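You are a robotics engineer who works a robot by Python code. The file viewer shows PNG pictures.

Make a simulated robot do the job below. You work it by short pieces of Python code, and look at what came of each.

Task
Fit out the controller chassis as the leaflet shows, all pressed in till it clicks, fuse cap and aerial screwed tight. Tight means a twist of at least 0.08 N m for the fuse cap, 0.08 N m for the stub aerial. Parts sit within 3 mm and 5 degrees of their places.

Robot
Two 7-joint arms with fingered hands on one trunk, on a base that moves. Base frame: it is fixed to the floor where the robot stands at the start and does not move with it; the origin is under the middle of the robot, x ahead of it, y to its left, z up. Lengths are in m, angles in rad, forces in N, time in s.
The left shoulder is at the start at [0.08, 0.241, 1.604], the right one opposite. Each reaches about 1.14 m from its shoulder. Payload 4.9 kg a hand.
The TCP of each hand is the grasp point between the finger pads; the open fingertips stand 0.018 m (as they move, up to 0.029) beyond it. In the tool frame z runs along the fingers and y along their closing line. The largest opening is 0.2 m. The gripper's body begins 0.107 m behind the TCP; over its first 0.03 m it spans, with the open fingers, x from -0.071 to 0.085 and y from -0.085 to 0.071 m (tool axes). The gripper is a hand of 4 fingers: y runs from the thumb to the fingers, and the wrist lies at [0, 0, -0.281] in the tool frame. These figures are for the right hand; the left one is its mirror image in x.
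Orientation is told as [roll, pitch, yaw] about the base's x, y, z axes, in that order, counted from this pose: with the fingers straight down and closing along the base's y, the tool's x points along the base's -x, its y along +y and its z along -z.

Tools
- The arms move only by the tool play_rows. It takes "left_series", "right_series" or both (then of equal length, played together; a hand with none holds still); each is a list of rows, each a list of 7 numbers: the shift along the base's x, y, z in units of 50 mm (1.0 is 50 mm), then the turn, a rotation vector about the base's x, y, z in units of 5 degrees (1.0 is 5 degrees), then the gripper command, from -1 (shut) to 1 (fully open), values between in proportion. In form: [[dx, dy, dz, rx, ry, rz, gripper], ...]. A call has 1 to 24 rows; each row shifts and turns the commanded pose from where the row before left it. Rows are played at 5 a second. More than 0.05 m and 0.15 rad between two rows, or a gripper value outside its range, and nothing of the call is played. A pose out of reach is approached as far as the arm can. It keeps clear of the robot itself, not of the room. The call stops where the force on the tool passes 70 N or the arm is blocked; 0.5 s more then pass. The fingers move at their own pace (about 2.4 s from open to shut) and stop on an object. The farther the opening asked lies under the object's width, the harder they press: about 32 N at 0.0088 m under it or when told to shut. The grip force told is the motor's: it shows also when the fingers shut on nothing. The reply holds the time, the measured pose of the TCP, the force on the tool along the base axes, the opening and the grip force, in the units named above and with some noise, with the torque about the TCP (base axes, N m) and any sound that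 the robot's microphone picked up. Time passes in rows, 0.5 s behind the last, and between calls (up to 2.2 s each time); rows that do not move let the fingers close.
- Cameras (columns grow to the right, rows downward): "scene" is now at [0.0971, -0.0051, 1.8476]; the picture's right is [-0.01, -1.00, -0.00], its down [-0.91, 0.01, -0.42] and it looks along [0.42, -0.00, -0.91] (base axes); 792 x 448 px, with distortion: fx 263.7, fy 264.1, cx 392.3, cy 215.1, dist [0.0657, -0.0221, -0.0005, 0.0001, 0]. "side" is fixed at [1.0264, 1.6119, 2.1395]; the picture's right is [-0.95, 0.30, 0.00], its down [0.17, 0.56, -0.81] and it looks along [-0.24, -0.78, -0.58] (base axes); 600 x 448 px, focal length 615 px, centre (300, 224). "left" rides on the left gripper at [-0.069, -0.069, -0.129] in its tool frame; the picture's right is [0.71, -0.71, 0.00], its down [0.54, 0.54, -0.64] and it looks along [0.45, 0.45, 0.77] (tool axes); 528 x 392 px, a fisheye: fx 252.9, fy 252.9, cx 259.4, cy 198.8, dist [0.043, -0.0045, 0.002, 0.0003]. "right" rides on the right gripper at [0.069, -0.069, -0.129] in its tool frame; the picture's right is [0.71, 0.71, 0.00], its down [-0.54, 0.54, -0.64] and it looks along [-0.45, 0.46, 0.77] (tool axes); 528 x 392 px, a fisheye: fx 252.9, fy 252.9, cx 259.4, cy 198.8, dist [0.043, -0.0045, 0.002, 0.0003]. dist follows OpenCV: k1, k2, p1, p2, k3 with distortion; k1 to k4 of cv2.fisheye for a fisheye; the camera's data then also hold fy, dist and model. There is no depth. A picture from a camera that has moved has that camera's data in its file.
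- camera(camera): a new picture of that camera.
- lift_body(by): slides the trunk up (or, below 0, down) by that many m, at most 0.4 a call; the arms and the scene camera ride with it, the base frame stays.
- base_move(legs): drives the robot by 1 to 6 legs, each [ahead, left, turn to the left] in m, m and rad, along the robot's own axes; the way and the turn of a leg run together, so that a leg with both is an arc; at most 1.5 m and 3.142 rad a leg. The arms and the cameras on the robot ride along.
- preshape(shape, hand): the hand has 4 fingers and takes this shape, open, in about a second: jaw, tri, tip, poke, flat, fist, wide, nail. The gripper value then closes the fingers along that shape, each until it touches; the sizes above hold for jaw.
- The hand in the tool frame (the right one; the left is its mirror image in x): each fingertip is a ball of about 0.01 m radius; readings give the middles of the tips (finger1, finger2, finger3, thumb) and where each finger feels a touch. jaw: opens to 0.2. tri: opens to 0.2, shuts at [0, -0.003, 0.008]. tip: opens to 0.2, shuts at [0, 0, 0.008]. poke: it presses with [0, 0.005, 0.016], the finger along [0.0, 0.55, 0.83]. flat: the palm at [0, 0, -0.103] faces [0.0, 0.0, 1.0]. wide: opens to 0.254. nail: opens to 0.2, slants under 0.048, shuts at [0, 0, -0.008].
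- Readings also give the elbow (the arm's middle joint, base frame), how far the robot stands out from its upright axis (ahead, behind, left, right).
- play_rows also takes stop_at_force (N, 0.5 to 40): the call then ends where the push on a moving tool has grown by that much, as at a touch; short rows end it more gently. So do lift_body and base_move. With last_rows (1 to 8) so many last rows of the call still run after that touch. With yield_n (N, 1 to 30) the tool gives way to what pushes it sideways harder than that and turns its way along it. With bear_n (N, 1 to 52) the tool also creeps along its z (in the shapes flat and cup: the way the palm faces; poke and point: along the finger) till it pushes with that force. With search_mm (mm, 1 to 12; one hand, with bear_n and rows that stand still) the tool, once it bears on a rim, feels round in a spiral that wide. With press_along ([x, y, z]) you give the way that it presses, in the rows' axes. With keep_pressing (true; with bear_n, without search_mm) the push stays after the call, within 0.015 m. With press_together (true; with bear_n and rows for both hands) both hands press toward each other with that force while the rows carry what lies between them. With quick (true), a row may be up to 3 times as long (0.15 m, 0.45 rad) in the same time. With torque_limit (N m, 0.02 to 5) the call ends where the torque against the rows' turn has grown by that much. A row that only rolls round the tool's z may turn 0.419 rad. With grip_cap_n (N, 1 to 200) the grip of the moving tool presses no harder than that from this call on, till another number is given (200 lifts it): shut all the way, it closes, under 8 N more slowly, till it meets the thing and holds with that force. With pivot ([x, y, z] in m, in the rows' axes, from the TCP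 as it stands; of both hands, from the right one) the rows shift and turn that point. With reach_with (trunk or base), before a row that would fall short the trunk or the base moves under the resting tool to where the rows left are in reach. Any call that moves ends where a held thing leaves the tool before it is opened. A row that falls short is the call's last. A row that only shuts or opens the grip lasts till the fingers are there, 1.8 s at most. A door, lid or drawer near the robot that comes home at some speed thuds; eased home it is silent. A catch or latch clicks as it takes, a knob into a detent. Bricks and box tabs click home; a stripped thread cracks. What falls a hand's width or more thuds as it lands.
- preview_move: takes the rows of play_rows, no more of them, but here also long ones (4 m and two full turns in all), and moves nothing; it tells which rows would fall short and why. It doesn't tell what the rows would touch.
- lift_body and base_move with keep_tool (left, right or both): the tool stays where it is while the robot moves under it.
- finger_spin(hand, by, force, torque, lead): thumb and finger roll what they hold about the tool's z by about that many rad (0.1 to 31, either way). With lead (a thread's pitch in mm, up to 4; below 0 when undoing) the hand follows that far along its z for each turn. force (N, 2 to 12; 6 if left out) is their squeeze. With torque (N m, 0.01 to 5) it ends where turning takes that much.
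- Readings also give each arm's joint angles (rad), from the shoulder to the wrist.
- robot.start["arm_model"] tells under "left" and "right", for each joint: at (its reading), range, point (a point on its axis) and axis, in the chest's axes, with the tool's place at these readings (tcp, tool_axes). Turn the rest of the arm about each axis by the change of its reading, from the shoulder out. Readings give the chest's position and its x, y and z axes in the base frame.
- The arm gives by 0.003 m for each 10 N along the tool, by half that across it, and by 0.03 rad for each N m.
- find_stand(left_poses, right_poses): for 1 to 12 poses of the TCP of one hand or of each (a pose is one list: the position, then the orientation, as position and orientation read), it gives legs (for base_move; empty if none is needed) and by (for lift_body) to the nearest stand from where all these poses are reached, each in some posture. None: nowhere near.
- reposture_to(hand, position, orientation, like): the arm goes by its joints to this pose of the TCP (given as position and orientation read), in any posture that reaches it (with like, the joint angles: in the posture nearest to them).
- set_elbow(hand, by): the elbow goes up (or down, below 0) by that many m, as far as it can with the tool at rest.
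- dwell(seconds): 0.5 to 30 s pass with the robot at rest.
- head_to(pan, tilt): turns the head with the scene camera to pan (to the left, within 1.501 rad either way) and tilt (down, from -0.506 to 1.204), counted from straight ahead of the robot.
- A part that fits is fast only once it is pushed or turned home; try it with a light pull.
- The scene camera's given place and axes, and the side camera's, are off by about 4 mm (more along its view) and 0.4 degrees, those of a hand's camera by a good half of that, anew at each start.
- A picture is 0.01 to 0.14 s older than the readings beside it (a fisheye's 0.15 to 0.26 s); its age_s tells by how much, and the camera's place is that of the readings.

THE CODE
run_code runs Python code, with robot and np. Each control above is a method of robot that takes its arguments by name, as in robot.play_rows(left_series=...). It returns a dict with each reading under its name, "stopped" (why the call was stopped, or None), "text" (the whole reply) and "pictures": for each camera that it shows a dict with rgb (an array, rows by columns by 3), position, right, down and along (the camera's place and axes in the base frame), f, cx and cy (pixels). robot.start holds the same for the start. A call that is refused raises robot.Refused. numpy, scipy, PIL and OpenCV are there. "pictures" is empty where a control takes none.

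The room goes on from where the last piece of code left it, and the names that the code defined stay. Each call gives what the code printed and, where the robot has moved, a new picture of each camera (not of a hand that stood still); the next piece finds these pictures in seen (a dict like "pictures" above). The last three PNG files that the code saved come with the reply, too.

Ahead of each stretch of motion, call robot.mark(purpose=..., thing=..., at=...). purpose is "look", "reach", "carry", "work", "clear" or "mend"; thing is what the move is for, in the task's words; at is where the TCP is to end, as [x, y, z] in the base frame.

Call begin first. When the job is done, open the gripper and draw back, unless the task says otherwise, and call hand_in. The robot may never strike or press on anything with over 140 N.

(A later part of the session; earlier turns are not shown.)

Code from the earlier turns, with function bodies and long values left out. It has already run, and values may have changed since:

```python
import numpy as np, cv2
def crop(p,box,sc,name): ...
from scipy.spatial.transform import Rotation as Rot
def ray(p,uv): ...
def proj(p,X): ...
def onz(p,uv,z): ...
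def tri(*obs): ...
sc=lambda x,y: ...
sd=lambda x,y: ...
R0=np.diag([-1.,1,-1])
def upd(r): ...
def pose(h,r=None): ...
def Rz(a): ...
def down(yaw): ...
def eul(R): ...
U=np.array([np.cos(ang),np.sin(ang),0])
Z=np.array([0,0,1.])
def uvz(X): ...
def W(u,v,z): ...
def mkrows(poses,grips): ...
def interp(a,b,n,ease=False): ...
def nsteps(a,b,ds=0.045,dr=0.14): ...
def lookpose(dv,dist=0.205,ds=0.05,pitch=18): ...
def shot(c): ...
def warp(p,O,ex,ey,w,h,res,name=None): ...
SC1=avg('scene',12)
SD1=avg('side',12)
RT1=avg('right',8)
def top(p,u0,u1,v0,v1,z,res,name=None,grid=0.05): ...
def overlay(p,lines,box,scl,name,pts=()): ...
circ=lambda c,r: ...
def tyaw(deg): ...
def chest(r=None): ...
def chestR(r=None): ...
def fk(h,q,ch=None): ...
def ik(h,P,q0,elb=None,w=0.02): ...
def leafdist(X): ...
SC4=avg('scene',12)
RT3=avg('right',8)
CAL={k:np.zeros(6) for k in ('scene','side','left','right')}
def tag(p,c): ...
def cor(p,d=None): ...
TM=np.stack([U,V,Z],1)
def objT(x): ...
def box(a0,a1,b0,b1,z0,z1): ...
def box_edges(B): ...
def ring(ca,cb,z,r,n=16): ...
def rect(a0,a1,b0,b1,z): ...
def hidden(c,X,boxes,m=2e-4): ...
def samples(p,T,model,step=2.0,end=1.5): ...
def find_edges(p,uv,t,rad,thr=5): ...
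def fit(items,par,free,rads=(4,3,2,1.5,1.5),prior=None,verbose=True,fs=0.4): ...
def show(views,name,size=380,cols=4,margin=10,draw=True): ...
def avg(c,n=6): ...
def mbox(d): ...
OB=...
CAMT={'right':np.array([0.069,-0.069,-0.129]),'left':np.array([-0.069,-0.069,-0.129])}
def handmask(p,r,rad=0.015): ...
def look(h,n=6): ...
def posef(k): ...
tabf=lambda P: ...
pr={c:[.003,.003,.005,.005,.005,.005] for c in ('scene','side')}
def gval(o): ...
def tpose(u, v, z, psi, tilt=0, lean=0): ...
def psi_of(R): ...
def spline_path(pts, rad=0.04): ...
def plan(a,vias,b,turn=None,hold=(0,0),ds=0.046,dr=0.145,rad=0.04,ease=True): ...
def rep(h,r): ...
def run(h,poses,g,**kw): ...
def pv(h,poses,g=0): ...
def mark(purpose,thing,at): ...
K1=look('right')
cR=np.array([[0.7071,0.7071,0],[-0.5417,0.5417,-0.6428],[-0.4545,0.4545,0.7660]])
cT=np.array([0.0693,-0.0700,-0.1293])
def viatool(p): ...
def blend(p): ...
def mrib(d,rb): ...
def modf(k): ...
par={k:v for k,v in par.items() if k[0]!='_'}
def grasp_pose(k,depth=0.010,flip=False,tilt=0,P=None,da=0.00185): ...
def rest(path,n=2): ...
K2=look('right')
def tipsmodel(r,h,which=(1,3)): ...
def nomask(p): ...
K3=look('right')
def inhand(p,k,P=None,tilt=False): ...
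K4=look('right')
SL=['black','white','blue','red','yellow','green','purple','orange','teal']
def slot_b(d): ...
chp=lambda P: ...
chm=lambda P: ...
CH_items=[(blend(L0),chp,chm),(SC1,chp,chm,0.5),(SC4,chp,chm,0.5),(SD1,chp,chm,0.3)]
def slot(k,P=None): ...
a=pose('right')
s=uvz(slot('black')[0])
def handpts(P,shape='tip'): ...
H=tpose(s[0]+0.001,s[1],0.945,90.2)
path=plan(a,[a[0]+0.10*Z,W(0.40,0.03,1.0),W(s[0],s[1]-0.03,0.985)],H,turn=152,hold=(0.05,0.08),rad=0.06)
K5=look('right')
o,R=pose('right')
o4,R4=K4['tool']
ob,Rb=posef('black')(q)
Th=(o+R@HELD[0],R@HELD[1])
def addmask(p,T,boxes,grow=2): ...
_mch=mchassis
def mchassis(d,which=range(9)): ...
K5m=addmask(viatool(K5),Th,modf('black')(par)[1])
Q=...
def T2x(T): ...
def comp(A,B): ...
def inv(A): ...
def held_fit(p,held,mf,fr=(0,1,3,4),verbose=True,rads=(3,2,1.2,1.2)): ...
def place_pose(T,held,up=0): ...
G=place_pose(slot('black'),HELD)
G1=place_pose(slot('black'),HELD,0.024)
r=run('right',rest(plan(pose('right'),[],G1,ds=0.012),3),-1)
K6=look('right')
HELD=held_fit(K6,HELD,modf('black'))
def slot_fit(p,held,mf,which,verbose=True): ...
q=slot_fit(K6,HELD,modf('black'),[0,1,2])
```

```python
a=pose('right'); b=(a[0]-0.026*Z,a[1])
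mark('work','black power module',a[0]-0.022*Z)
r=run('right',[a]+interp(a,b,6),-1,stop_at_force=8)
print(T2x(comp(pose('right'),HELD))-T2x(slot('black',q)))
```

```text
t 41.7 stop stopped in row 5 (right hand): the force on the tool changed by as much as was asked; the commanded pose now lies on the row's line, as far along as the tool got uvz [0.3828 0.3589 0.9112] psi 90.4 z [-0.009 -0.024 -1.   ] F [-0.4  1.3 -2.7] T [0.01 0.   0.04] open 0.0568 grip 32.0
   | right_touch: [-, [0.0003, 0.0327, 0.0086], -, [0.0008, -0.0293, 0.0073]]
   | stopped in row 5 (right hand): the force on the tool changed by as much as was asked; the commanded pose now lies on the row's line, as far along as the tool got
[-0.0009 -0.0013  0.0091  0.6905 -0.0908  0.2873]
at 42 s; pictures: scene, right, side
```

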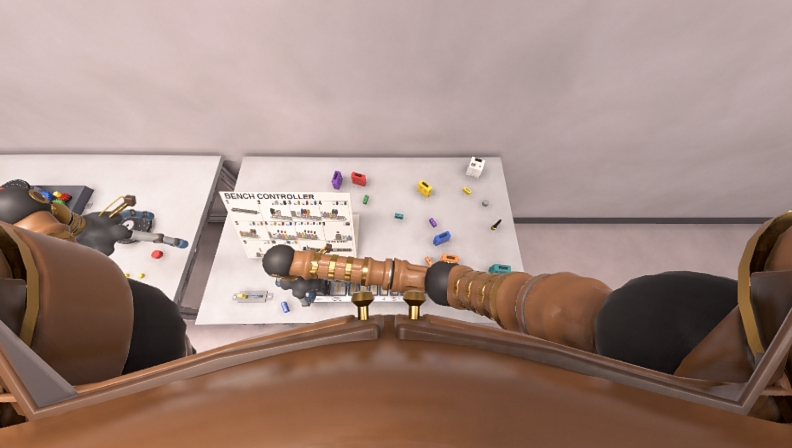

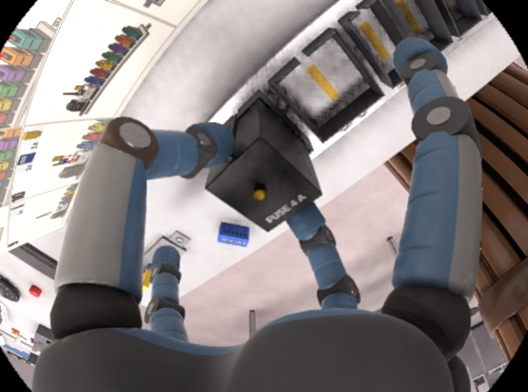

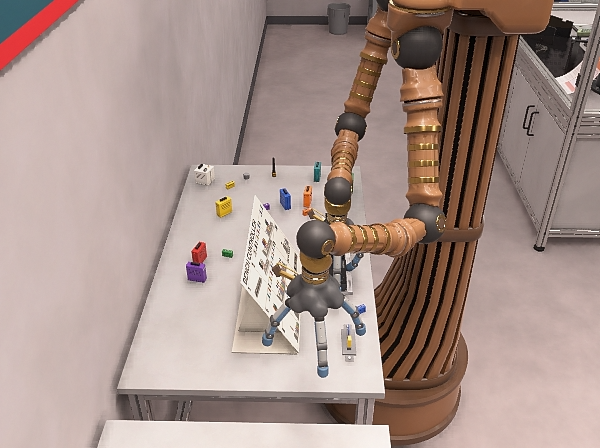

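```python
a=pose('right')
r=run('right',[a]*7,-1,bear_n=20,press_along=[0,0,-1])
print(T2x(comp(pose('right'),HELD))-T2x(slot('black',q)),r['right_fingertips'])
```

```text
t 43.2 stop None uvz [0.3835 0.3607 0.9059] psi 90.3 z [-0.004 -0.029 -1.   ] F [-2.   0.3 11.1] T [-0.    0.13 -0.04] open 0.0576 grip 31.9
   | left_mean force: [-0.01, 0.02, 0.19]
   | right_mean force: [-1.59, 0.35, 11.42]
   | right_touch: [-, [-0.0001, 0.0324, 0.0061], -, [0.0002, -0.029, 0.0062]]
[ 0.      0.0002  0.0038  0.6398 -0.3793  0.003 ] [[0.1165, 0.0001, 0.0058], [0.0004, 0.0396, 0.0077], [-0.1163, 0.0002, 0.0062], [-0.0004, -0.0342, 0.0075]]
at 43 s; pictures: scene, right, side
```

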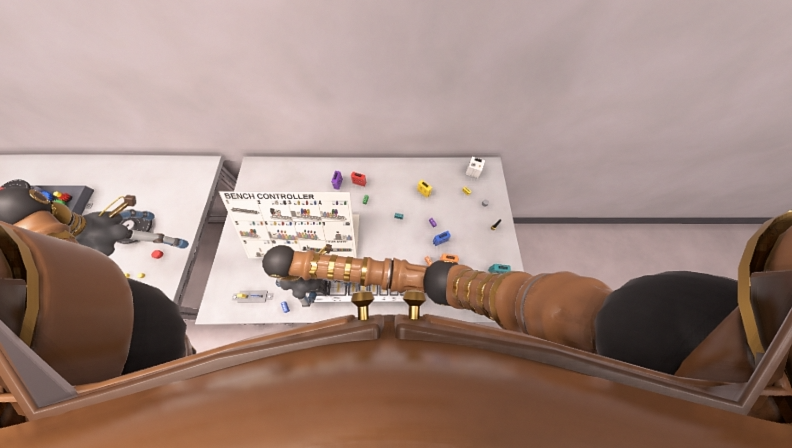

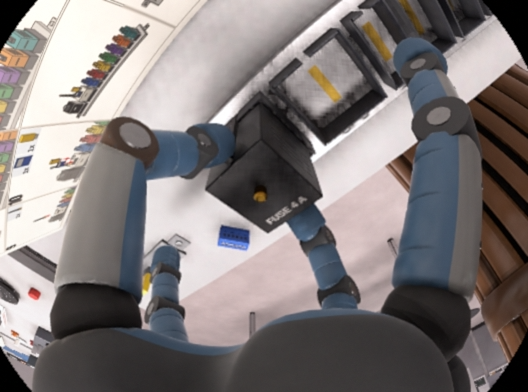

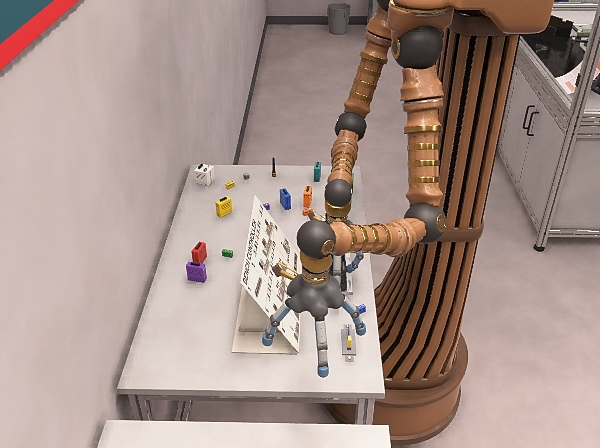

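```python
a=pose('right')
r=run('right',[a]*11,-1,bear_n=30,press_along=[0,0,-1])
print(T2x(comp(pose('right'),HELD))-T2x(slot('black',q)),r['right_fingertips']); print(r.keys())
```

```text
t 45.3 stop None uvz [0.3835 0.3598 0.904 ] psi 90.0 z [-0.007 -0.026 -1.   ] F [-3.  -4.9 29.3] T [-0.04  0.27 -0.18] open 0.0594 grip 31.8
   | left_mean force: [-0.02, 0.15, -0.06]
   | right_mean force: [-3.7, -3.08, 23.85]
   | right_touch: [-, [0.0005, 0.0326, 0.0068], -, [-0.0001, -0.0283, 0.0065]]
   | heard: snap
[-0.0002 -0.0005  0.0019  0.3492 -0.2062  0.1736] [[0.1165, 0.0001, 0.0058], [0.0014, 0.039, 0.0071], [-0.1163, 0.0002, 0.0062], [-0.0001, -0.0341, 0.0065]]
dict_keys(['stopped', 'text', 'time_s', 'left_position', 'left_orientation', 'left_contact_force', 'left_mean force', 'left_torque', 'left_opening', 'left_finger_force', 'left_shape', 'left_fingertips', 'left_joint angles', 'left_elbow', 'right_position', 'right_orientation', 'right_contact_force', 'right_mean force', 'right_torque', 'right_opening', 'right_finger_force', 'right_shape', 'right_fingertips', 'right_touch', 'right_joint angles', 'right_elbow', "right joints allow a turn about the tool's z of", 'trunk travel left (down, up)', 'robot x, y, heading', 'stands out', 'chest position', 'chest axes', 'head pan, tilt', 'heard', 'pictures'])
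at 45 s; pictures: scene, right, side
```

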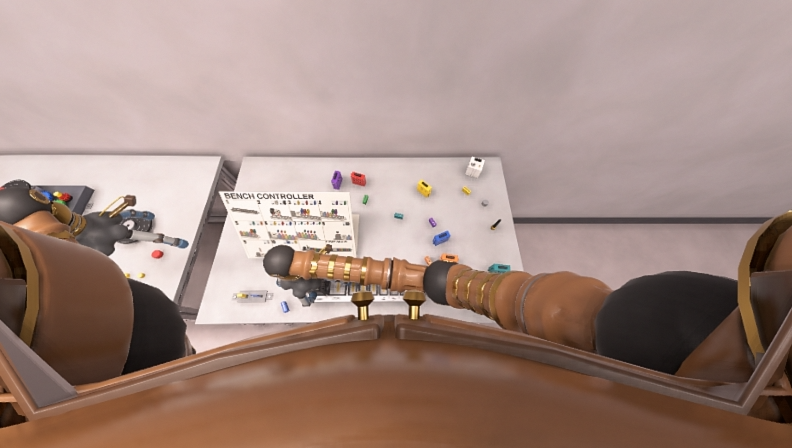

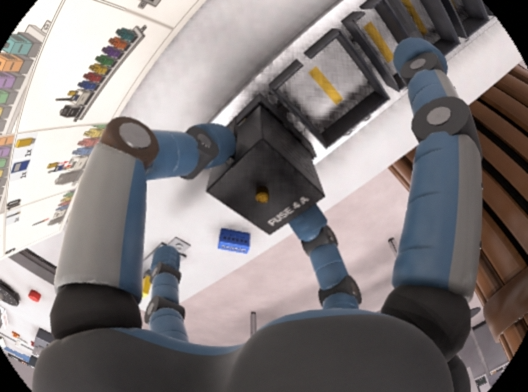

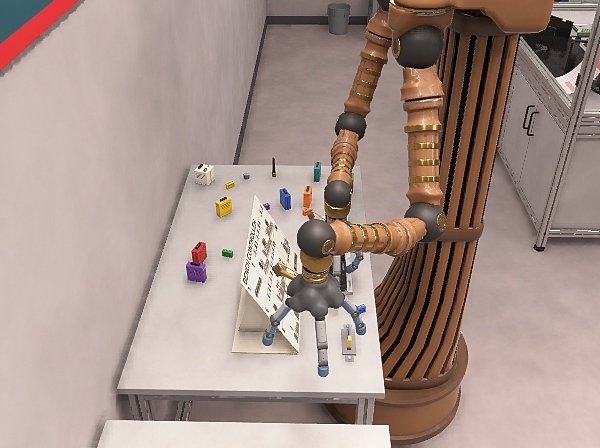

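```python
a=pose('right')
r=run('right',[a]*9,-1,bear_n=8,press_along=[0,0,1])
print(T2x(comp(pose('right'),HELD))-T2x(slot('black',q)),r['right_fingertips'])
```

```text
t 47.2 stop None uvz [0.3842 0.3592 0.9066] psi 90.1 z [-0.001 -0.029 -1.   ] F [ 0.6 -1.3 -9.2] T [-0.01  0.02 -0.07] open 0.0567 grip 32.4
   | left_mean force: [0.17, 0.07, -0.04]
   | right_mean force: [-1.03, -1.23, -6.2]
   | right_touch: [-, [0.0008, 0.0328, 0.008], -, [-0.0002, -0.0281, 0.0069]]
[ 0.001  -0.0014  0.0045  0.4723 -0.3806 -0.1688] [[0.1165, 0.0001, 0.0058], [-0.0003, 0.0389, 0.0074], [-0.1163, 0.0002, 0.0062], [0.0002, -0.0343, 0.0071]]
at 47 s; pictures: scene, right, side
```

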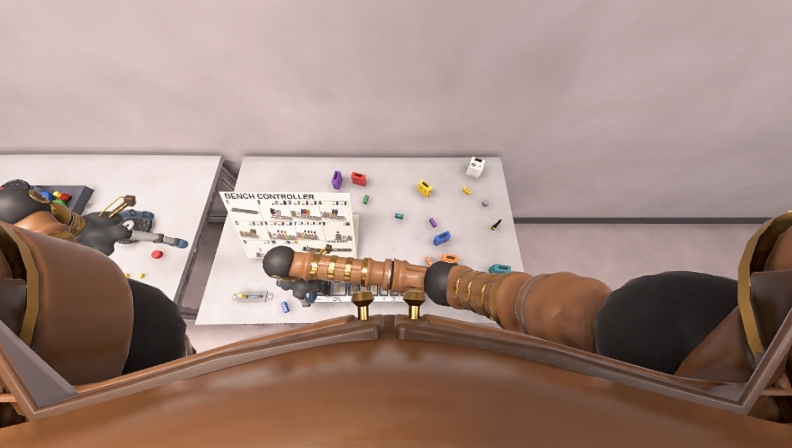

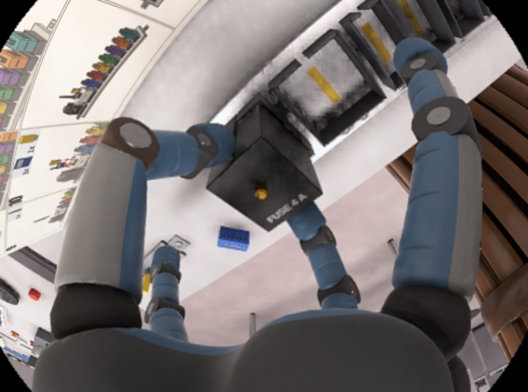

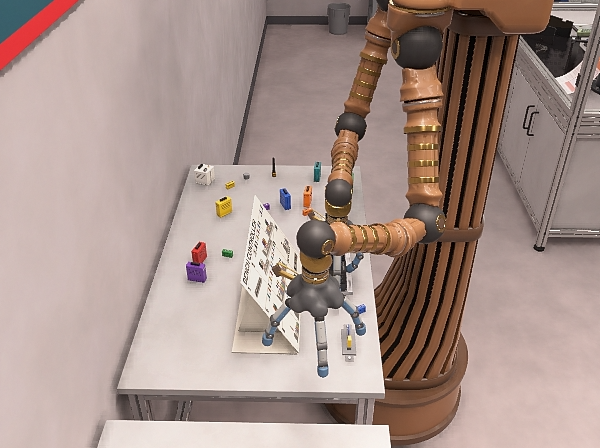

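```python
K7=look('right')
a=pose('right'); b=(a[0]-0.002*Z,a[1])
mark('clear','black power module',a[0]+0.06*Z)
r=run('right',[a,b,b,b,b,b],gval(0.052)); print(r['right_fingertips'])
r=upd(robot.dwell(seconds=1.0)); print(r['right_fingertips'],r['right_finger_force'],r['right_opening'])
```

```text
t 48.3 stop None uvz [0.3842 0.3593 0.9064] psi 90.1 z [-0.001 -0.029 -1.   ] F [-1.6 -0.6 -1.9] T [ 0.01 -0.01 -0.06] open 0.0569 grip 18.2
   | left_mean force: [0.11, 0.08, -0.27]
   | right_mean force: [-1.03, -0.59, -2.89]
   | right_touch: [-, [0.0002, 0.0328, 0.0085], -, [0.0, -0.0295, 0.0078]]
[[0.1151, 0.0003, 0.0074], [-0.0003, 0.0389, 0.0074], [-0.1151, -0.0001, 0.0058], [0.0003, -0.036, 0.008]]
[[0.1151, 0.0003, 0.0074], [-0.0003, 0.0389, 0.0074], [-0.1151, -0.0001, 0.0058], [0.0002, -0.0363, 0.0065]] 17.6 0.0567
at 49 s; pictures: scene, side
```

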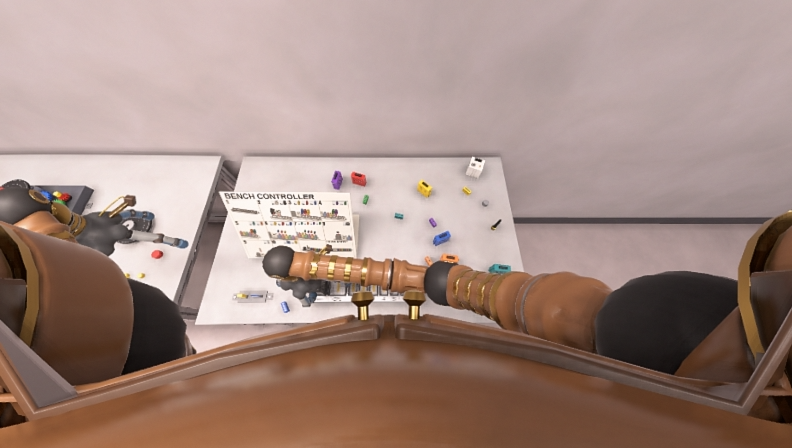

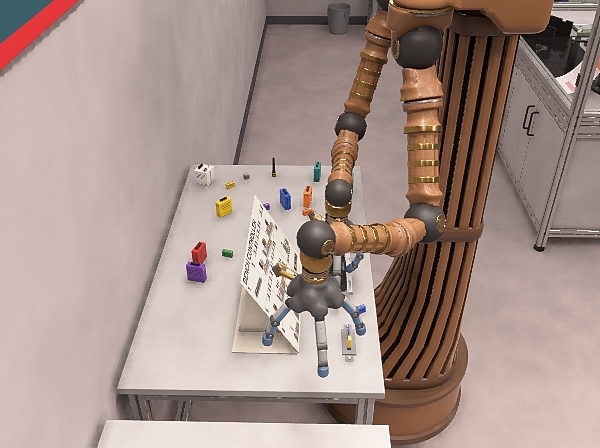

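```python
a=pose('right')
r=run('right',[a,a,a],gval(0.072)); print(r['right_fingertips'])
K8=look('right')
a=pose('right'); M=tpose(0.385,0.13,1.0,80)
path=plan(a,[a[0]+0.085*Z],M,hold=(0.04,0),rad=0.05)
mark('reach','white controller module',W(0.90,-0.283,0.88))
r=run('right',rest(path,2),gval(0.088)); print(r['right_fingertips'],r['right_joint angles'])
K9=look('right'); o,R=pose('right'); print(R.T@(K9['position']-o))
```

```text
t 50.9 stop None uvz [0.3841 0.3594 0.9063] psi 90.3 z [-0.001 -0.029 -1.   ] F [ 0.3 -0.1  1. ] T [0.02 0.07 0.02] open 0.0723 grip 0.1
   | left_mean force: [-0.01, -0.03, 0.1]
   | right_mean force: [-0.23, -0.24, -0.02]
[[0.1448, -0.0001, -0.0109], [0.0002, 0.0459, 0.0081], [-0.1449, -0.0005, -0.0115], [-0.0003, -0.0467, 0.0086]]
t 53.2 stop None uvz [0.3839 0.1275 0.9995] psi 80.4 z [-0.007  0.001 -1.   ] F [-0.6 -0.1 -0.2] T [-0.03  0.03 -0.01] open 0.088 grip 0.1
   | left_mean force: [0.13, -0.35, 0.22]
   | right_mean force: [-0.16, -0.38, 0.07]
[[0.146, -0.0012, -0.013], [-0.0005, 0.0532, 0.0083], [-0.1454, 0.0006, -0.0136], [-0.0001, -0.054, 0.0077]] [-0.147, -0.312, -0.677, 2.196, -0.202, -1.943, -2.236]
[ 0.0698 -0.07   -0.1293]
at 53 s; pictures: scene, right, side
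```

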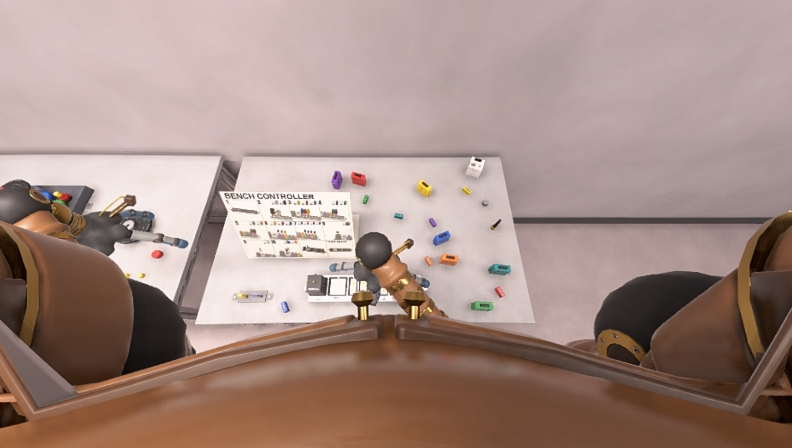

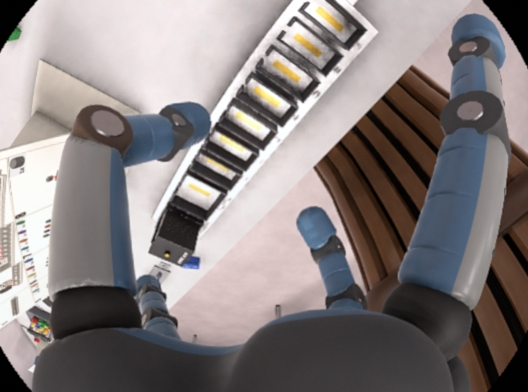

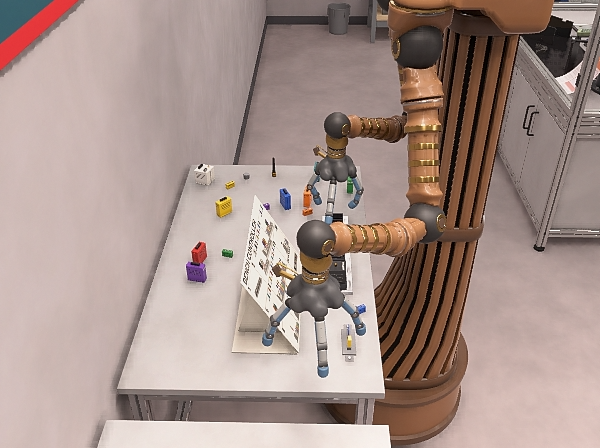

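```python
src=open('lib.py').read()
src=src.replace("cam=lambda p,P: cor(p,P.get(p['cam']))","cam=lambda p,P: cor(p,P[p['cam']]+P.get(p.get('id'),0))")
src=src.replace("if k in CAL: x0[i_]=0","if k in CAL or k[:2]=='n_': x0[i_]=0").replace("(k not in CAL and k[0]!='d' and i>=3)","(k not in CAL and k[:2]!='n_' and k[0]!='d' and i>=3)")
src=src.replace("for k in free: print(k","for k in [k for k in free if k[:2]!='n_']: print(k")
src=src.replace("CAL={k:np.zeros(6) for k in ('scene','side','left','right')}","")
open('lib.py','w').write(src); exec(src)
def clean(Q): return {k:v for k,v in Q.items() if k[0]!='_'}
offs=np.array([p['tool'][1].T@(p['position']-p['tool'][0]) for p in (RT1,RT3,K1,K2,K3,K4,K5,K6,K7,K8,K9)]); print(offs.mean(0),offs.std(0))
Ms=np.array([np.array([p['right'],p['down'],p['along']])@p['tool'][1] for p in (RT1,RT3,K1,K2,K3,K4,K5,K6,K7,K8,K9)])
print(Ms.mean(0),np.std([Rot.from_matrix(M@cR.T).as_rotvec() for M in Ms],0),np.mean([Rot.from_matrix(M@cR.T).as_rotvec() for M in Ms],0))
VW={}
for n,p in dict(RT1=RT1,RT3=RT3,K1=K1,K2=K2,K3=K3,K5=K5,K6=K6,K8=K8,K9=K9).items():
    q=viatool(p); q['id']='n_'+n; VW[n]=q
for n in ('K5','K6'): VW[n]=addmask(VW[n],comp(VW[n]['tool'],HELD),modf('black')(par)[1])
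par['dseat']=np.array([0.002])
def seatf(k): return lambda P:(lambda T:(T[0]+P['dseat'][0]*Z,T[1]))(slot(k,P))
def seated_model(k):
    def f(P):
        E,Bx=modf(k)(P); bs,ws=slot_b(P['dch']); b=bs[SL.index(k)]
        return E,Bx+[B-np.array([0,b,P['dseat'][0]]) for B in mchassis(P['dch'],[])[1]]
    return f
for n in ('K8','K9'): VW[n+'m']=addmask(VW[n],seatf('black')(par),modf('black')(par)[1],1)
items=[(p,posef(k),modf(k)) for k in OB for p in (SC1,SC4,SD1,VW['RT1'],VW['RT3'])]+[(VW['K1'],posef(k),modf(k)) for k in ('black','white','blue','yellow')]+[(VW[n],posef(k),modf(k)) for k in ('black','blue') for n in ('K2','K3')]
items+=[(VW[n],chp,chm) for n in ('K5','K6','K8m','K9m')]+[(VW[n],seatf('black'),seated_model('black')) for n in ('K8','K9')]+CH_items
fr={**{k:[0,1,3] for k in OB},'dblack':[0,1,2],'dwhite':[0,1,2],'dmod':[0,1,2],'dz':[0],'dseat':[0],'drib':[0,1,2],'chassis':[0,1,2,3],'dch':range(11),'side':range(6),'scene':range(6),'right':range(6),'left':range(6)}
for n,p in VW.items():
    par.setdefault(p['id'],np.zeros(6)); pr[p['id']]=[.0004,.0004,.0004,.0012,.0012,.0012]; fr[p['id']]=range(6)
import time; t0=time.time()
Q=fit(items,par,fr,rads=(2.5,1.5,1.2),prior=pr); print(time.time()-t0)
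for n,p in VW.items(): print(n,Q[p['id']])
```

```text
[ 0.0696 -0.0695 -0.1291] [0.0006 0.0009 0.001 ]
[[ 0.7073  0.707  -0.0003]
 [-0.5416  0.5415 -0.643 ]
 [-0.4544  0.4549  0.7659]] [0.0007 0.0009 0.0013] [ 0.0002 -0.0004 -0.    ]
res [(60, 0.23), (53, 0.25), (51, 0.12), (156, 0.19), (133, 0.28), (57, 0.19), (53, 0.21), (62, 0.28), (130, 0.24), (107, 0.25), (41, 0.21), (42, 0.17), (57, 0.19), (41, 0.16), (43, 0.31), (41, 0.29), (42, 0.17), (81, 0.38), (37, 0.13), (37, 0.19), (31, 0.26), (101, 0.28), (24, 0.41), (38, 0.24), (34, 0.15), (36, 0.26), (48, 0.14), (46, 0.2), (52, 0.16), (18, 0.26), (27, 0.24), (29, 0.24), (63, 0.28), (9, 0.16), (22, 0.14), (32, 0.14), (49, 0.14), (7, 1.11), (228, 0.16), (156, 0.31), (86, 0.22), (66, 0.25), (320, 0.23), (329, 0.19), (106, 0.4), (101, 0.29), (980, 0.32), (995, 0.32), (969, 0.25), (1629, 0.32), (246, 0.27), (135, 0.2), (500, 0.64), (688, 0.24), (705, 0.28), (476, 0.37)]
black [   0.6437   -0.2512    0.825  -152.6459] sd [0.0002 0.0002 0.0841]
white [  0.9007  -0.2828   0.825  159.238 ] sd [0.0003 0.0003 0.2491]
blue [  0.5642  -0.1094   0.825  113.2163] sd [0.0002 0.0002 0.2131]
yellow [   0.7918   -0.0518    0.825  -134.3579] sd [0.0003 0.0004 0.4707]
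green [  0.3113  -0.2311   0.825  -92.3754] sd [0.0003 0.0004 0.5692]
orange [  0.4784  -0.1296   0.825  -98.7068] sd [0.0004 0.0006 0.8986]
teal [ 0.4421 -0.3165  0.825  84.739 ] sd [0.0003 0.0005 0.6621]
red [ 0.8389  0.2342  0.825  72.4075] sd [0.0005 0.0007 0.8643]
purple [  0.8332   0.3291   0.825  -11.4045] sd [0.0006 0.0006 1.066 ]
dblack [0.0574 0.0496 0.0717] sd [0.0001 0.0001 0.0002]
dwhite [0.0573 0.0585 0.0592] sd [0.0003 0.0003 0.0003]
dmod [0.0573 0.0236 0.0603] sd [0.0003 0.0001 0.0002]
dz [0.8226] sd [0.001]
dseat [0.0017] sd [0.0003]
drib [ 0.0036  0.0041  0.0017 -0.    ] sd [0.0001 0.0001 0.0003]
chassis [ 0.3799  0.1562  0.8345 -0.0504] sd [0.0002 0.0002 0.001  0.0393]
dch [0.0594 0.0024 0.0213 0.0542 0.0598 0.0249 0.0083 0.0066 0.0356 0.0076 0.0006] sd [0.0001 0.     0.0001 0.0002 0.0001 0.0001 0.     0.0001 0.0002 0.0001 0.0001]
side [-0.001  -0.0012 -0.     -0.0007  0.0023  0.0002] sd [0.0015 0.0015 0.0018 0.0007 0.0007 0.0009]
scene [ 0.0012  0.0006 -0.0012  0.0053  0.002   0.0011] sd [0.0013 0.0013 0.0011 0.0012 0.0011 0.0007]
right [ 0.0001  0.0003  0.0033  0.0009 -0.0031 -0.0014] sd [0.0002 0.0006 0.0008 0.0006 0.0006 0.0006]
left [ 0.0005  0.0002 -0.0005 -0.0003 -0.0004 -0.0006] sd [0.0006 0.0008 0.0009 0.0014 0.0014 0.0014]
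11.31499695777893
RT1 [-0.     -0.0001 -0.      0.     -0.0003  0.0004]
RT3 [ 0.0001  0.0002 -0.0001  0.0005 -0.0004 -0.001 ]
K1 [-0.0007 -0.0001 -0.0003 -0.0002  0.0002  0.0015]
K2 [ 0.0007  0.0003  0.0004 -0.     -0.0002 -0.0025]
K3 [ 0.0001 -0.0002  0.     -0.0007 -0.0011  0.0005]
K5 [ 0.0001 -0.0004 -0.     -0.0002  0.0002 -0.0001]
K6 [ 0.0001  0.0001 -0.0002 -0.0001 -0.0004 -0.    ]
K8 [ 0.0001 -0.0001  0.0005 -0.      0.0003  0.0006]
K9 [-0.0003  0.0003 -0.0002  0.0009  0.0013  0.0005]
K8m [ 0.0001 -0.0001  0.0005 -0.      0.0003  0.0006]
K9m [-0.0003  0.0003 -0.0002  0.0009  0.0013  0.0005]
at 53 s; pictures: none, as the robot has not moved
```

```python
par=clean(Q); CAL.update({c:par[c].copy() for c in CAL})
print([uvz(slot(k)[0]).round(4) for k in SL])
TC=cor(tag(dict(K5,position=cT,right=cR[0],down=cR[1],along=cR[2]),'right'))
def onplane(p,uv,n,c):
    d=ray(p,uv); n=np.array(n,float); return p['position']+d*(c-p['position']@n)/(d@n)
for nm,uv,n,c in [('f1 hold distal',(420,62),(0,1,0),-0.011),('f1 hold mid',(440,116),(0,1,0),-0.013),('f1 free distal',(468,47),(0,1,0),-0.011),('f1 free mid',(472,110),(0,1,0),-0.013),('thumb hold distal',(203,139),(1,0,0),0.011),('thumb hold mid',(131,136),(1,0,0),0.013),('thumb .088 distal',(179,119),(1,0,0),0.011),('thumb .088 mid',(110,124),(1,0,0),0.013)]:
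    print(nm,onplane(TC,uv,n,c))
crop(K5,(340,20,528,330),4,'a.png')
```

```text
[array([0.3801, 0.3582, 0.8345]), array([0.38  , 0.288 , 0.8345]), array([0.38  , 0.2324, 0.8345]), array([0.38  , 0.1943, 0.8345]), array([0.3799, 0.1562, 0.8345]), array([0.3799, 0.118 , 0.8345]), array([0.3799, 0.0799, 0.8345]), array([0.3798, 0.0418, 0.8345]), array([0.3798, 0.0036, 0.8345])]
f1 hold distal [ 0.1102 -0.011  -0.0218]
f1 hold mid [ 0.0924 -0.013  -0.0613]
f1 free distal [ 0.128 -0.011 -0.036]
f1 free mid [ 0.1007 -0.013  -0.068 ]
thumb hold distal [ 0.011  -0.0492 -0.0187]
thumb hold mid [ 0.013  -0.075  -0.0533]
thumb .088 distal [ 0.011  -0.0641 -0.0178]
thumb .088 mid [ 0.013  -0.0833 -0.055 ]
at 53 s; pictures: a.png
```

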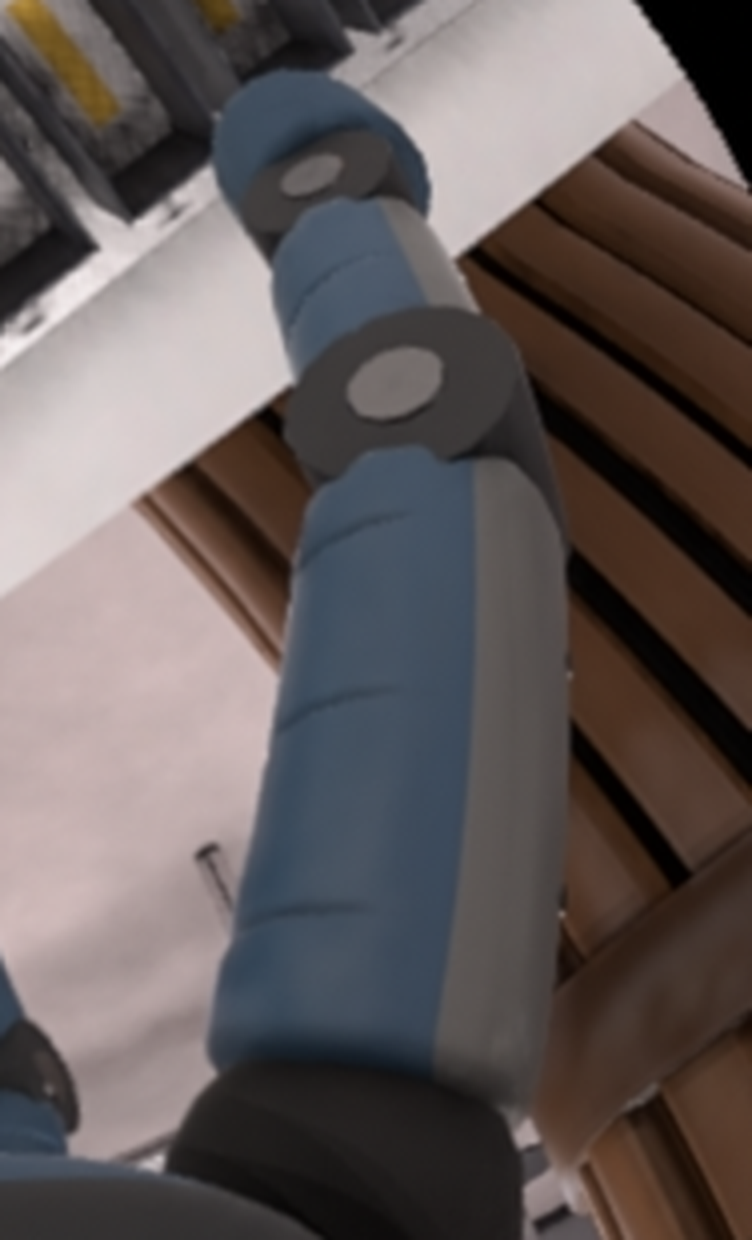

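```python
c=cor(SC4)
col=SC4['rgb'][205:232,530:590].mean((1,2)); print(np.c_[np.arange(205,232),col.round()].T)
for row in (217,223): print(row,uvz(onz(c,(560,row),0)), uvz(onz(c,(560,row),0.08)))
print('table far edge',uvz(onz(c,(440,156.5),0.8226)))
_=overlay(cor(SD1),[([W(u,v,z) for v in np.linspace(-3,0.5,30)],cc) for u,z,cc in ((1.0,0,(255,0,0)),(1.05,0,(0,255,0)),(1.1,0,(0,0,255)))],(180,0,330,200),4,'a.png')
```

```text
[[205. 206. 207. 208. 209. 210. 211. 212. 213. 214. 215. 216. 217. 218. 219. 220. 221. 222. 223. 224. 225. 226. 227. 228. 229. 230. 231.]
 [157. 157. 156. 155. 154. 153. 152. 150. 150. 150. 151. 147.  81.  69.  72.  71.  70.  67.  95. 119. 127. 132. 140. 144. 149. 152. 153.]]
217 [ 1.0354 -1.1724  0.    ] [ 0.9999 -1.1182  0.08  ]
223 [ 0.9868 -1.16    0.    ] [ 0.9533 -1.1063  0.08  ]
table far edge [ 0.9813 -0.1416  0.8226]
at 53 s; pictures: a.png
```

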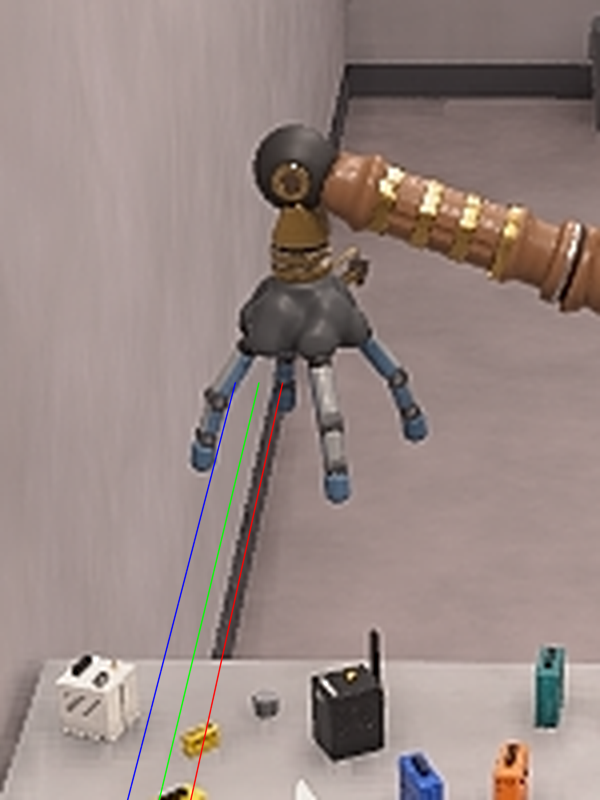

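```python
par['dwall']=np.array([0.987,0.999,0.08,0.0])
def wallm(v0,v1):
    def f(P):
        d=P['dwall']; return [(np.array([d[0]+d[3]*v0,v0,0]),np.array([d[0]+d[3]*v1,v1,0])),(np.array([d[1]+d[3]*v0,v0,d[2]]),np.array([d[1]+d[3]*v1,v1,d[2]]))],[]
    return f
I0=lambda P:(np.zeros(3),TM)
its=[(SC4,I0,wallm(-1.6,-1.0)),(SC1,I0,wallm(-1.7,-1.1)),(VW['RT1'],I0,wallm(-1.0,-0.4)),(VW['RT3'],I0,wallm(-1.1,-0.45)),(SD1,I0,wallm(-2.6,-1.9))]
Qw=fit(its,par,{'dwall':[0,1,2]},rads=(3,2,1.5))
show([(it[0],[(I0(Qw),it[2](Qw))]) for it in its],'a.png',300,5)
par['table']=np.array([0.623,0.18,0.8226,0.]); par['dtab']=np.array([0.716,1.2])
Qt=fit([(p,lambda P:objT(P['table']),tabf) for p in (SC4,SC1,SD1,VW['RT1'],VW['RT3'],VW['K1'])],par,{'table':[0,1,3],'dtab':[0,1]},rads=(3,2,1.5))
```

```text
res [(84, 0.13), (45, 0.26), (93, 0.17), (137, 0.07), (42, 0.18)]
dwall [0.9859 0.989  0.1109 0.    ] sd [0.0003 0.0016 0.0042]
res [(455, 0.32), (427, 0.18), (443, 0.17), (281, 0.12), (338, 0.38), (120, 1.31)]
table [0.6188 0.1794 0.8226 0.0716] sd [0.0001 0.0001 0.0106]
dtab [0.7177 1.2003] sd [0.0002 0.0002]
at 53 s; pictures: a.png
```

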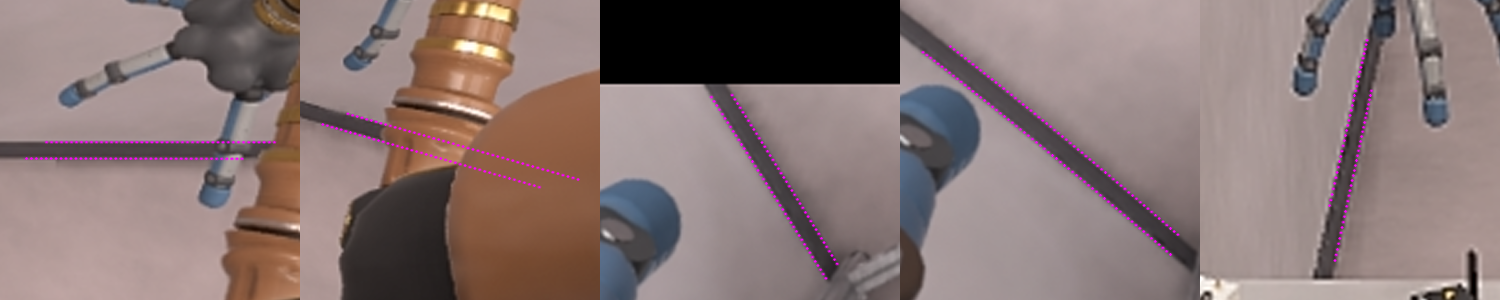

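```python
lib4=r'''
def finger_chain(kind,opening=0.06):
    base=np.array([0.055,-0.12])
    if kind=='hold': return np.array([[0.1155,0.007],[0.110,-0.022],[0.092,-0.061],base])
    if kind=='free': return np.array([[0.146,-0.012],[0.128,-0.036],[0.101,-0.068],base])
    r=opening/2+0.01
    return np.array([[r,0.008],np.array([np.interp(r,[0.01,0.036,0.0535,0.11],[0.027,0.049,0.064,0.108]),-0.0185]),np.array([np.interp(r,[0.01,0.036,0.0535,0.11],[0.06,0.075,0.083,0.093]),np.interp(r,[0.01,0.036,0.11],[-0.046,-0.0533,-0.06])]),base])
def hand_balls(P,opening,hold,h='right'):
    B=[]
    for e,kind in (((1,0),hold),((-1,0),hold),((0,1),'p'),((0,-1),'p')):
        ch=finger_chain('p',opening) if kind=='p' else finger_chain('hold' if kind else 'free')
        for j in range(3):
            for s in np.linspace(0,1,6):
                q=ch[j]*(1-s)+ch[j+1]*s; B.append([e[0]*q[0],e[1]*q[0],q[1],np.interp(j+s,[0,0.5,1,2,3],[0.010,0.011,0.012,0.0135,0.02])])
    B.append([*CAMT[h]*[1.05,1.05,1],0.028]); B.append([0,0,-0.14,0.06]); B.append([0,0,-0.281,0.05])
    B=np.array(B); return P[0]+B[:,:3]@P[1].T,B[:,3]
def boxdist(X,T,B):
    L=(X-T[0])@T[1]; d=np.maximum(B[0]-L,L-B[1]); return np.linalg.norm(np.maximum(d,0),axis=1)+np.minimum(d.max(1),0)
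WORLD={}
def clear(path,opening,hold,h='right',skip=(),held=None,show_below=0.03):
    out={}
    path=[q for a,b in zip(path[:-1],path[1:]) for q in interp(a,b,3)]+[path[0]] if len(path)>1 else path
    for P in path:
        X,r_=hand_balls(P,opening,hold,h); nb=len(X)
        if held is not None:
            T=comp(P,held[0]); Y=np.array([a+(b-a)*t for a,b in box_edges(held[1]) for t in (0,.25,.5,.75,1)]); X=np.vstack([X,T[0]+Y@T[1].T]); r_=np.r_[r_,np.zeros(len(Y))]
        d={'leaflet':leafdist(X)-r_,'wall':0.988-X@U-r_,'table':(X[:,2]-0.8226-r_)[:nb]}
        for k,(T,Bs) in WORLD.items():
            if k not in skip: d[k]=np.min([boxdist(X,T,B) for B in Bs],0)-r_
        for k,v in d.items(): out[k]=min(out.get(k,9),v.min())
    print('clear:',{k:round(float(v),4) for k,v in sorted(out.items(),key=lambda kv:kv[1]) if v<show_below}); return out
def dims(k,P=None): P=P or par; return P['d'+k] if 'd'+k in P else P['dmod']
def modboxes(k):
    d=dims(k); Bs=[box(-d[0]/2,d[0]/2+0.0036,-d[1]/2,d[1]/2,0,d[2])]
    if k=='black': Bs.append(box(-0.004,0.004,-0.004,0.004,d[2],d[2]+0.009))
    elif k=='white': Bs.append(box(-0.022,0.022,-0.022,0.022,d[2],d[2]+0.008))
    else: Bs.append(box(-0.017,0.019,-0.006,0.006,d[2],d[2]+0.005))
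    return Bs
def grasp_pose(k,depth=0.010,flip=False,tilt=0,lean=0,P=None,da=0.0018):
    # tilt>0 raises the module's left (+b) side of the hand; lean>0 moves the wrist toward the module's back
    P=P or par; o,R=posef(k)(P); ballc=o+R@np.array([da,0,dims(k,P)[2]-depth])
    Rt=R@Rot.from_rotvec(np.radians([tilt,0,0])).as_matrix()@Rot.from_rotvec(np.radians([0,lean,0])).as_matrix()@Rz(np.radians(-90 if flip else 90))@R0
    return ballc-Rt@np.array([0,0,0.008]),Rt
'''
open('lib4.py','w').write(lib4); exec(lib4)
for k in OB: WORLD[k]=(posef(k)(par),modboxes(k))
WORLD['black']=(seatf('black')(par),modboxes('black'))
WORLD['chassis']=(chp(par),[box(-0.033,0.033,-0.17,0.235,0,0.0213)])
WORLD['leafback']=((W(0.59,0.438,0.8226),TM),[box(-0.09,0.10,-0.21,0.21,0,0.01),box(0.04,0.065,-0.21,0.21,0,0.26)])
SM={'p_blue':(0.318,0.472),'p_red':(0.367,-0.307),'p_yellow':(0.797,-0.238),'p_green':(0.757,0.204),'p_purple':(0.648,-0.08),'p_orange':(0.483,-0.054),'p_teal':(0.677,0.06),'cap':(0.738,-0.31)}
for k,(u,v) in SM.items(): WORLD[k]=((W(u,v,0.8226),TM),[box(-0.018,0.018,-0.018,0.018,0,0.024)])
WORLD['aerial']=((W(0.625,-0.328,0.8226),TM),[box(-0.009,0.009,-0.009,0.009,0,0.095)])
G=grasp_pose('white',0.0125,True,3,8); print(uvz(G[0]),psi_of(G[1]),uvz(G[1][:,2]))
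clear([G],0.074,False,skip=['white']); clear([G],0.057,True,skip=['white'])
HW=comp(inv(G),posef('white')(par)); PL=place_pose(seatf('white')(par),HW); clear([PL],0.057,True,skip=['white']); clear([PL],0.074,False,skip=['white'])
Hv=(G[0]+0.05*Z-0.005*U,G[1])
path=plan(pose('right'),[Hv[0]-0.06*U+0.05*Z],Hv,rad=0.06); clear(path,0.074,False); pv('right',path+[G])
```

```text
[ 0.8981 -0.2814  0.8773] 69.65943842620914 [ 0.1118 -0.0978 -0.9889]
clear: {'wall': 0.0081}
clear: {'wall': 0.0116}
clear: {'black': 0.0038, 'chassis': 0.0121}
clear: {'chassis': 0.0157, 'black': 0.0276}
clear: {'wall': 0.0131, 'white': 0.0273}
18 rows: every row is in reach
right
at 53 s; pictures: scene, side
```

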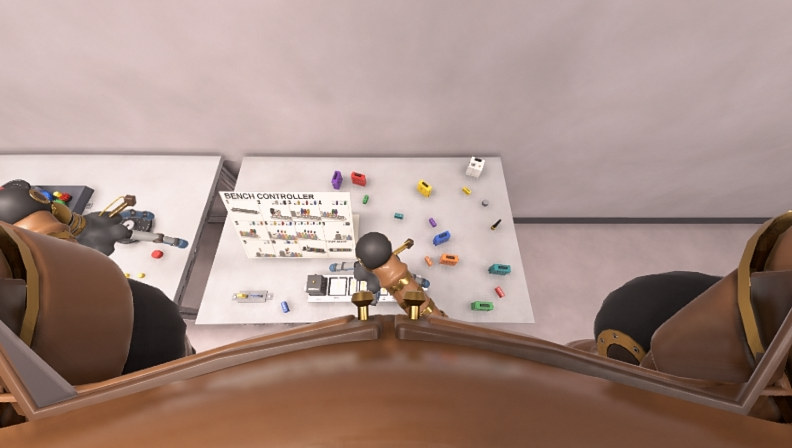

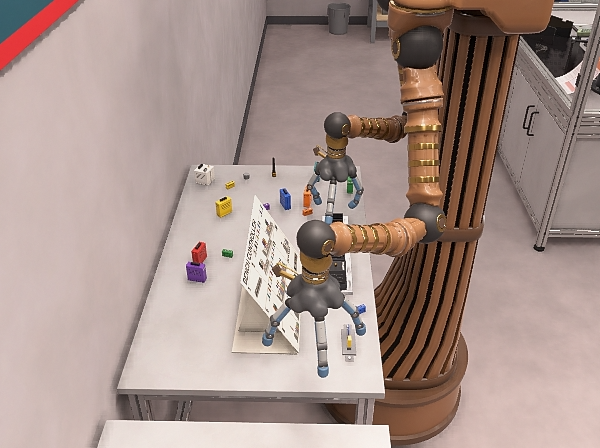

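```python
Hv=(G[0]+0.036*Z-0.004*U,G[1])
path=plan(pose('right'),[Hv[0]-0.06*U+0.06*Z],Hv,rad=0.06); clear(path,0.075,False)
mark('reach','white controller module',G[0])
r=run('right',rest(path,3),gval(0.075)); print(r['right_joint angles'],'err',uvz(pose('right')[0]-Hv[0]))
K10=look('right')
def refit(p,k,others=(),fr=(0,1,3),mf=None,rads=(3,2,1.2,1.2)):
    global par
    q=fit([(viatool(p),posef(k),mf or modf(k))],par,{k:list(fr)},rads=rads,verbose=False); print(k,par[k],'->',q[k],q['_res']); par=clean(q); return q
refit(K10,'white')
show([(viatool(K10),[(posef('white')(par),modf('white')(par))])],'a.png',700,margin=12)
```

```text
clear: {'wall': 0.0119, 'white': 0.0164}
t 57.3 stop None uvz [ 0.8943 -0.2788  0.9149] psi 69.6 z [ 0.116 -0.096 -0.989] F [ 0.1 -0.7 -0.2] T [ 0.01 -0.01 -0.01] open 0.0755 grip 0.0
   | left_mean force: [0.16, -0.12, 0.2]
   | right_mean force: [0.3, 0.13, -0.04]
[0.232, 0.497, -0.134, 1.084, -0.019, -1.45, -2.88] err [0.0002 0.0026 0.0016]
white [  0.9007  -0.2828   0.825  159.238 ] -> [  0.9001  -0.2821   0.825  159.0247] [(206, 0.43)]
at 57 s; pictures: scene, right, side, a.png
```

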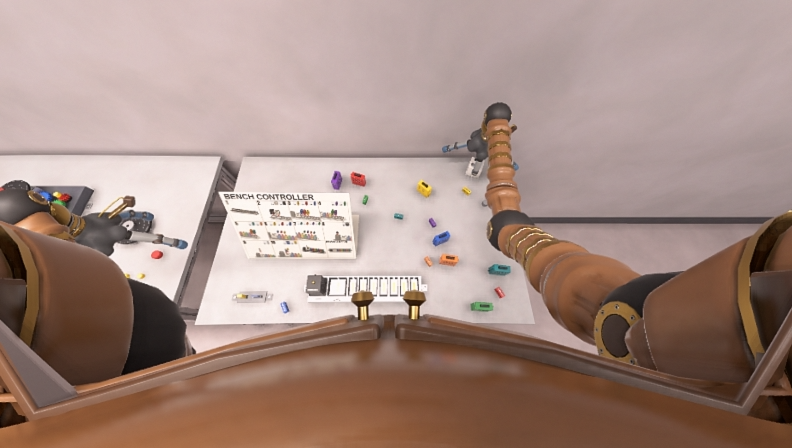

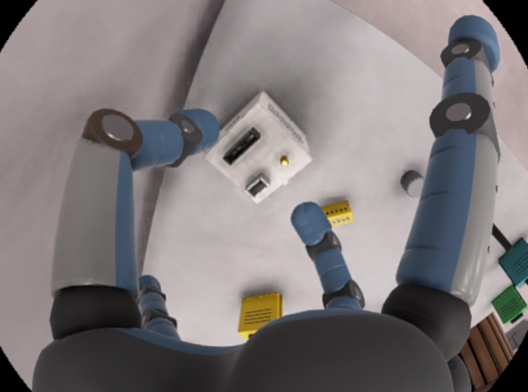

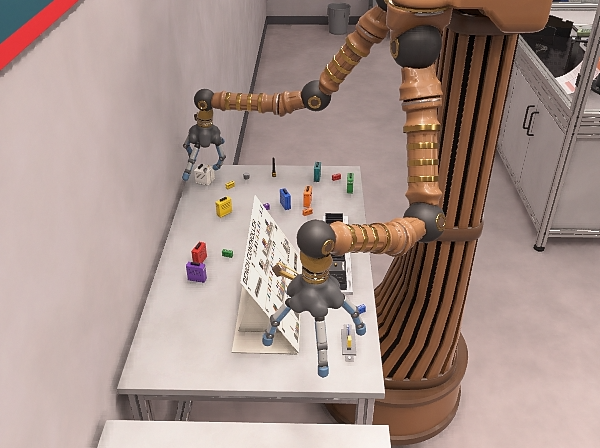

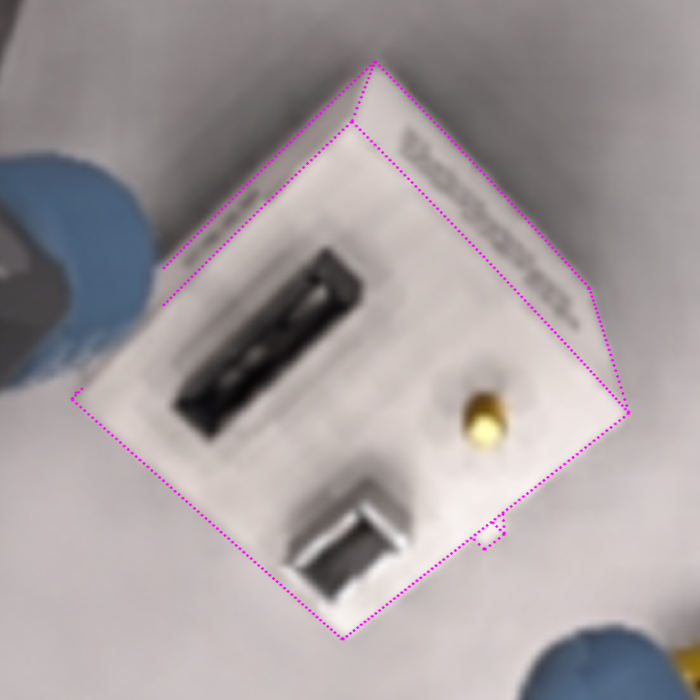

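```python
def descend(h,G,opening,force=None,ds=0.015,tol=0.0006):
    kw={'stop_at_force':force} if force else {}
    r=run(h,rest(plan(pose(h),[],G,ds=ds),2),gval(opening),**kw)
    e=G[1].T@(G[0]-pose(h)[0]); print('   left to go (tool)',e); return r,e
G=grasp_pose('white',0.0125,True,3,8)
r,e=descend('right',G,0.075,force=6)
K11=look('right'); refit(K11,'white'); G=grasp_pose('white',0.0125,True,3,8); print(G[1].T@(G[0]-pose('right')[0]))
```

```text
t 59.5 stop None uvz [ 0.8975 -0.2826  0.8768] psi 69.5 z [ 0.116 -0.097 -0.989] F [-0.2  0.3 -0.6] T [-0.01 -0.03  0.02] open 0.0755 grip 0.2
   | left_mean force: [0.04, 0.18, 0.05]
   | right_mean force: [0.04, 0.0, 0.13]
   left to go (tool) [-0.0018  0.0006 -0.0006]
white [  0.9001  -0.2821   0.825  159.0247] -> [  0.8984  -0.2832   0.825  159.0478] [(247, 0.39)]
[-0.0002  0.0017 -0.0007]
at 60 s; pictures: scene, right, side
```

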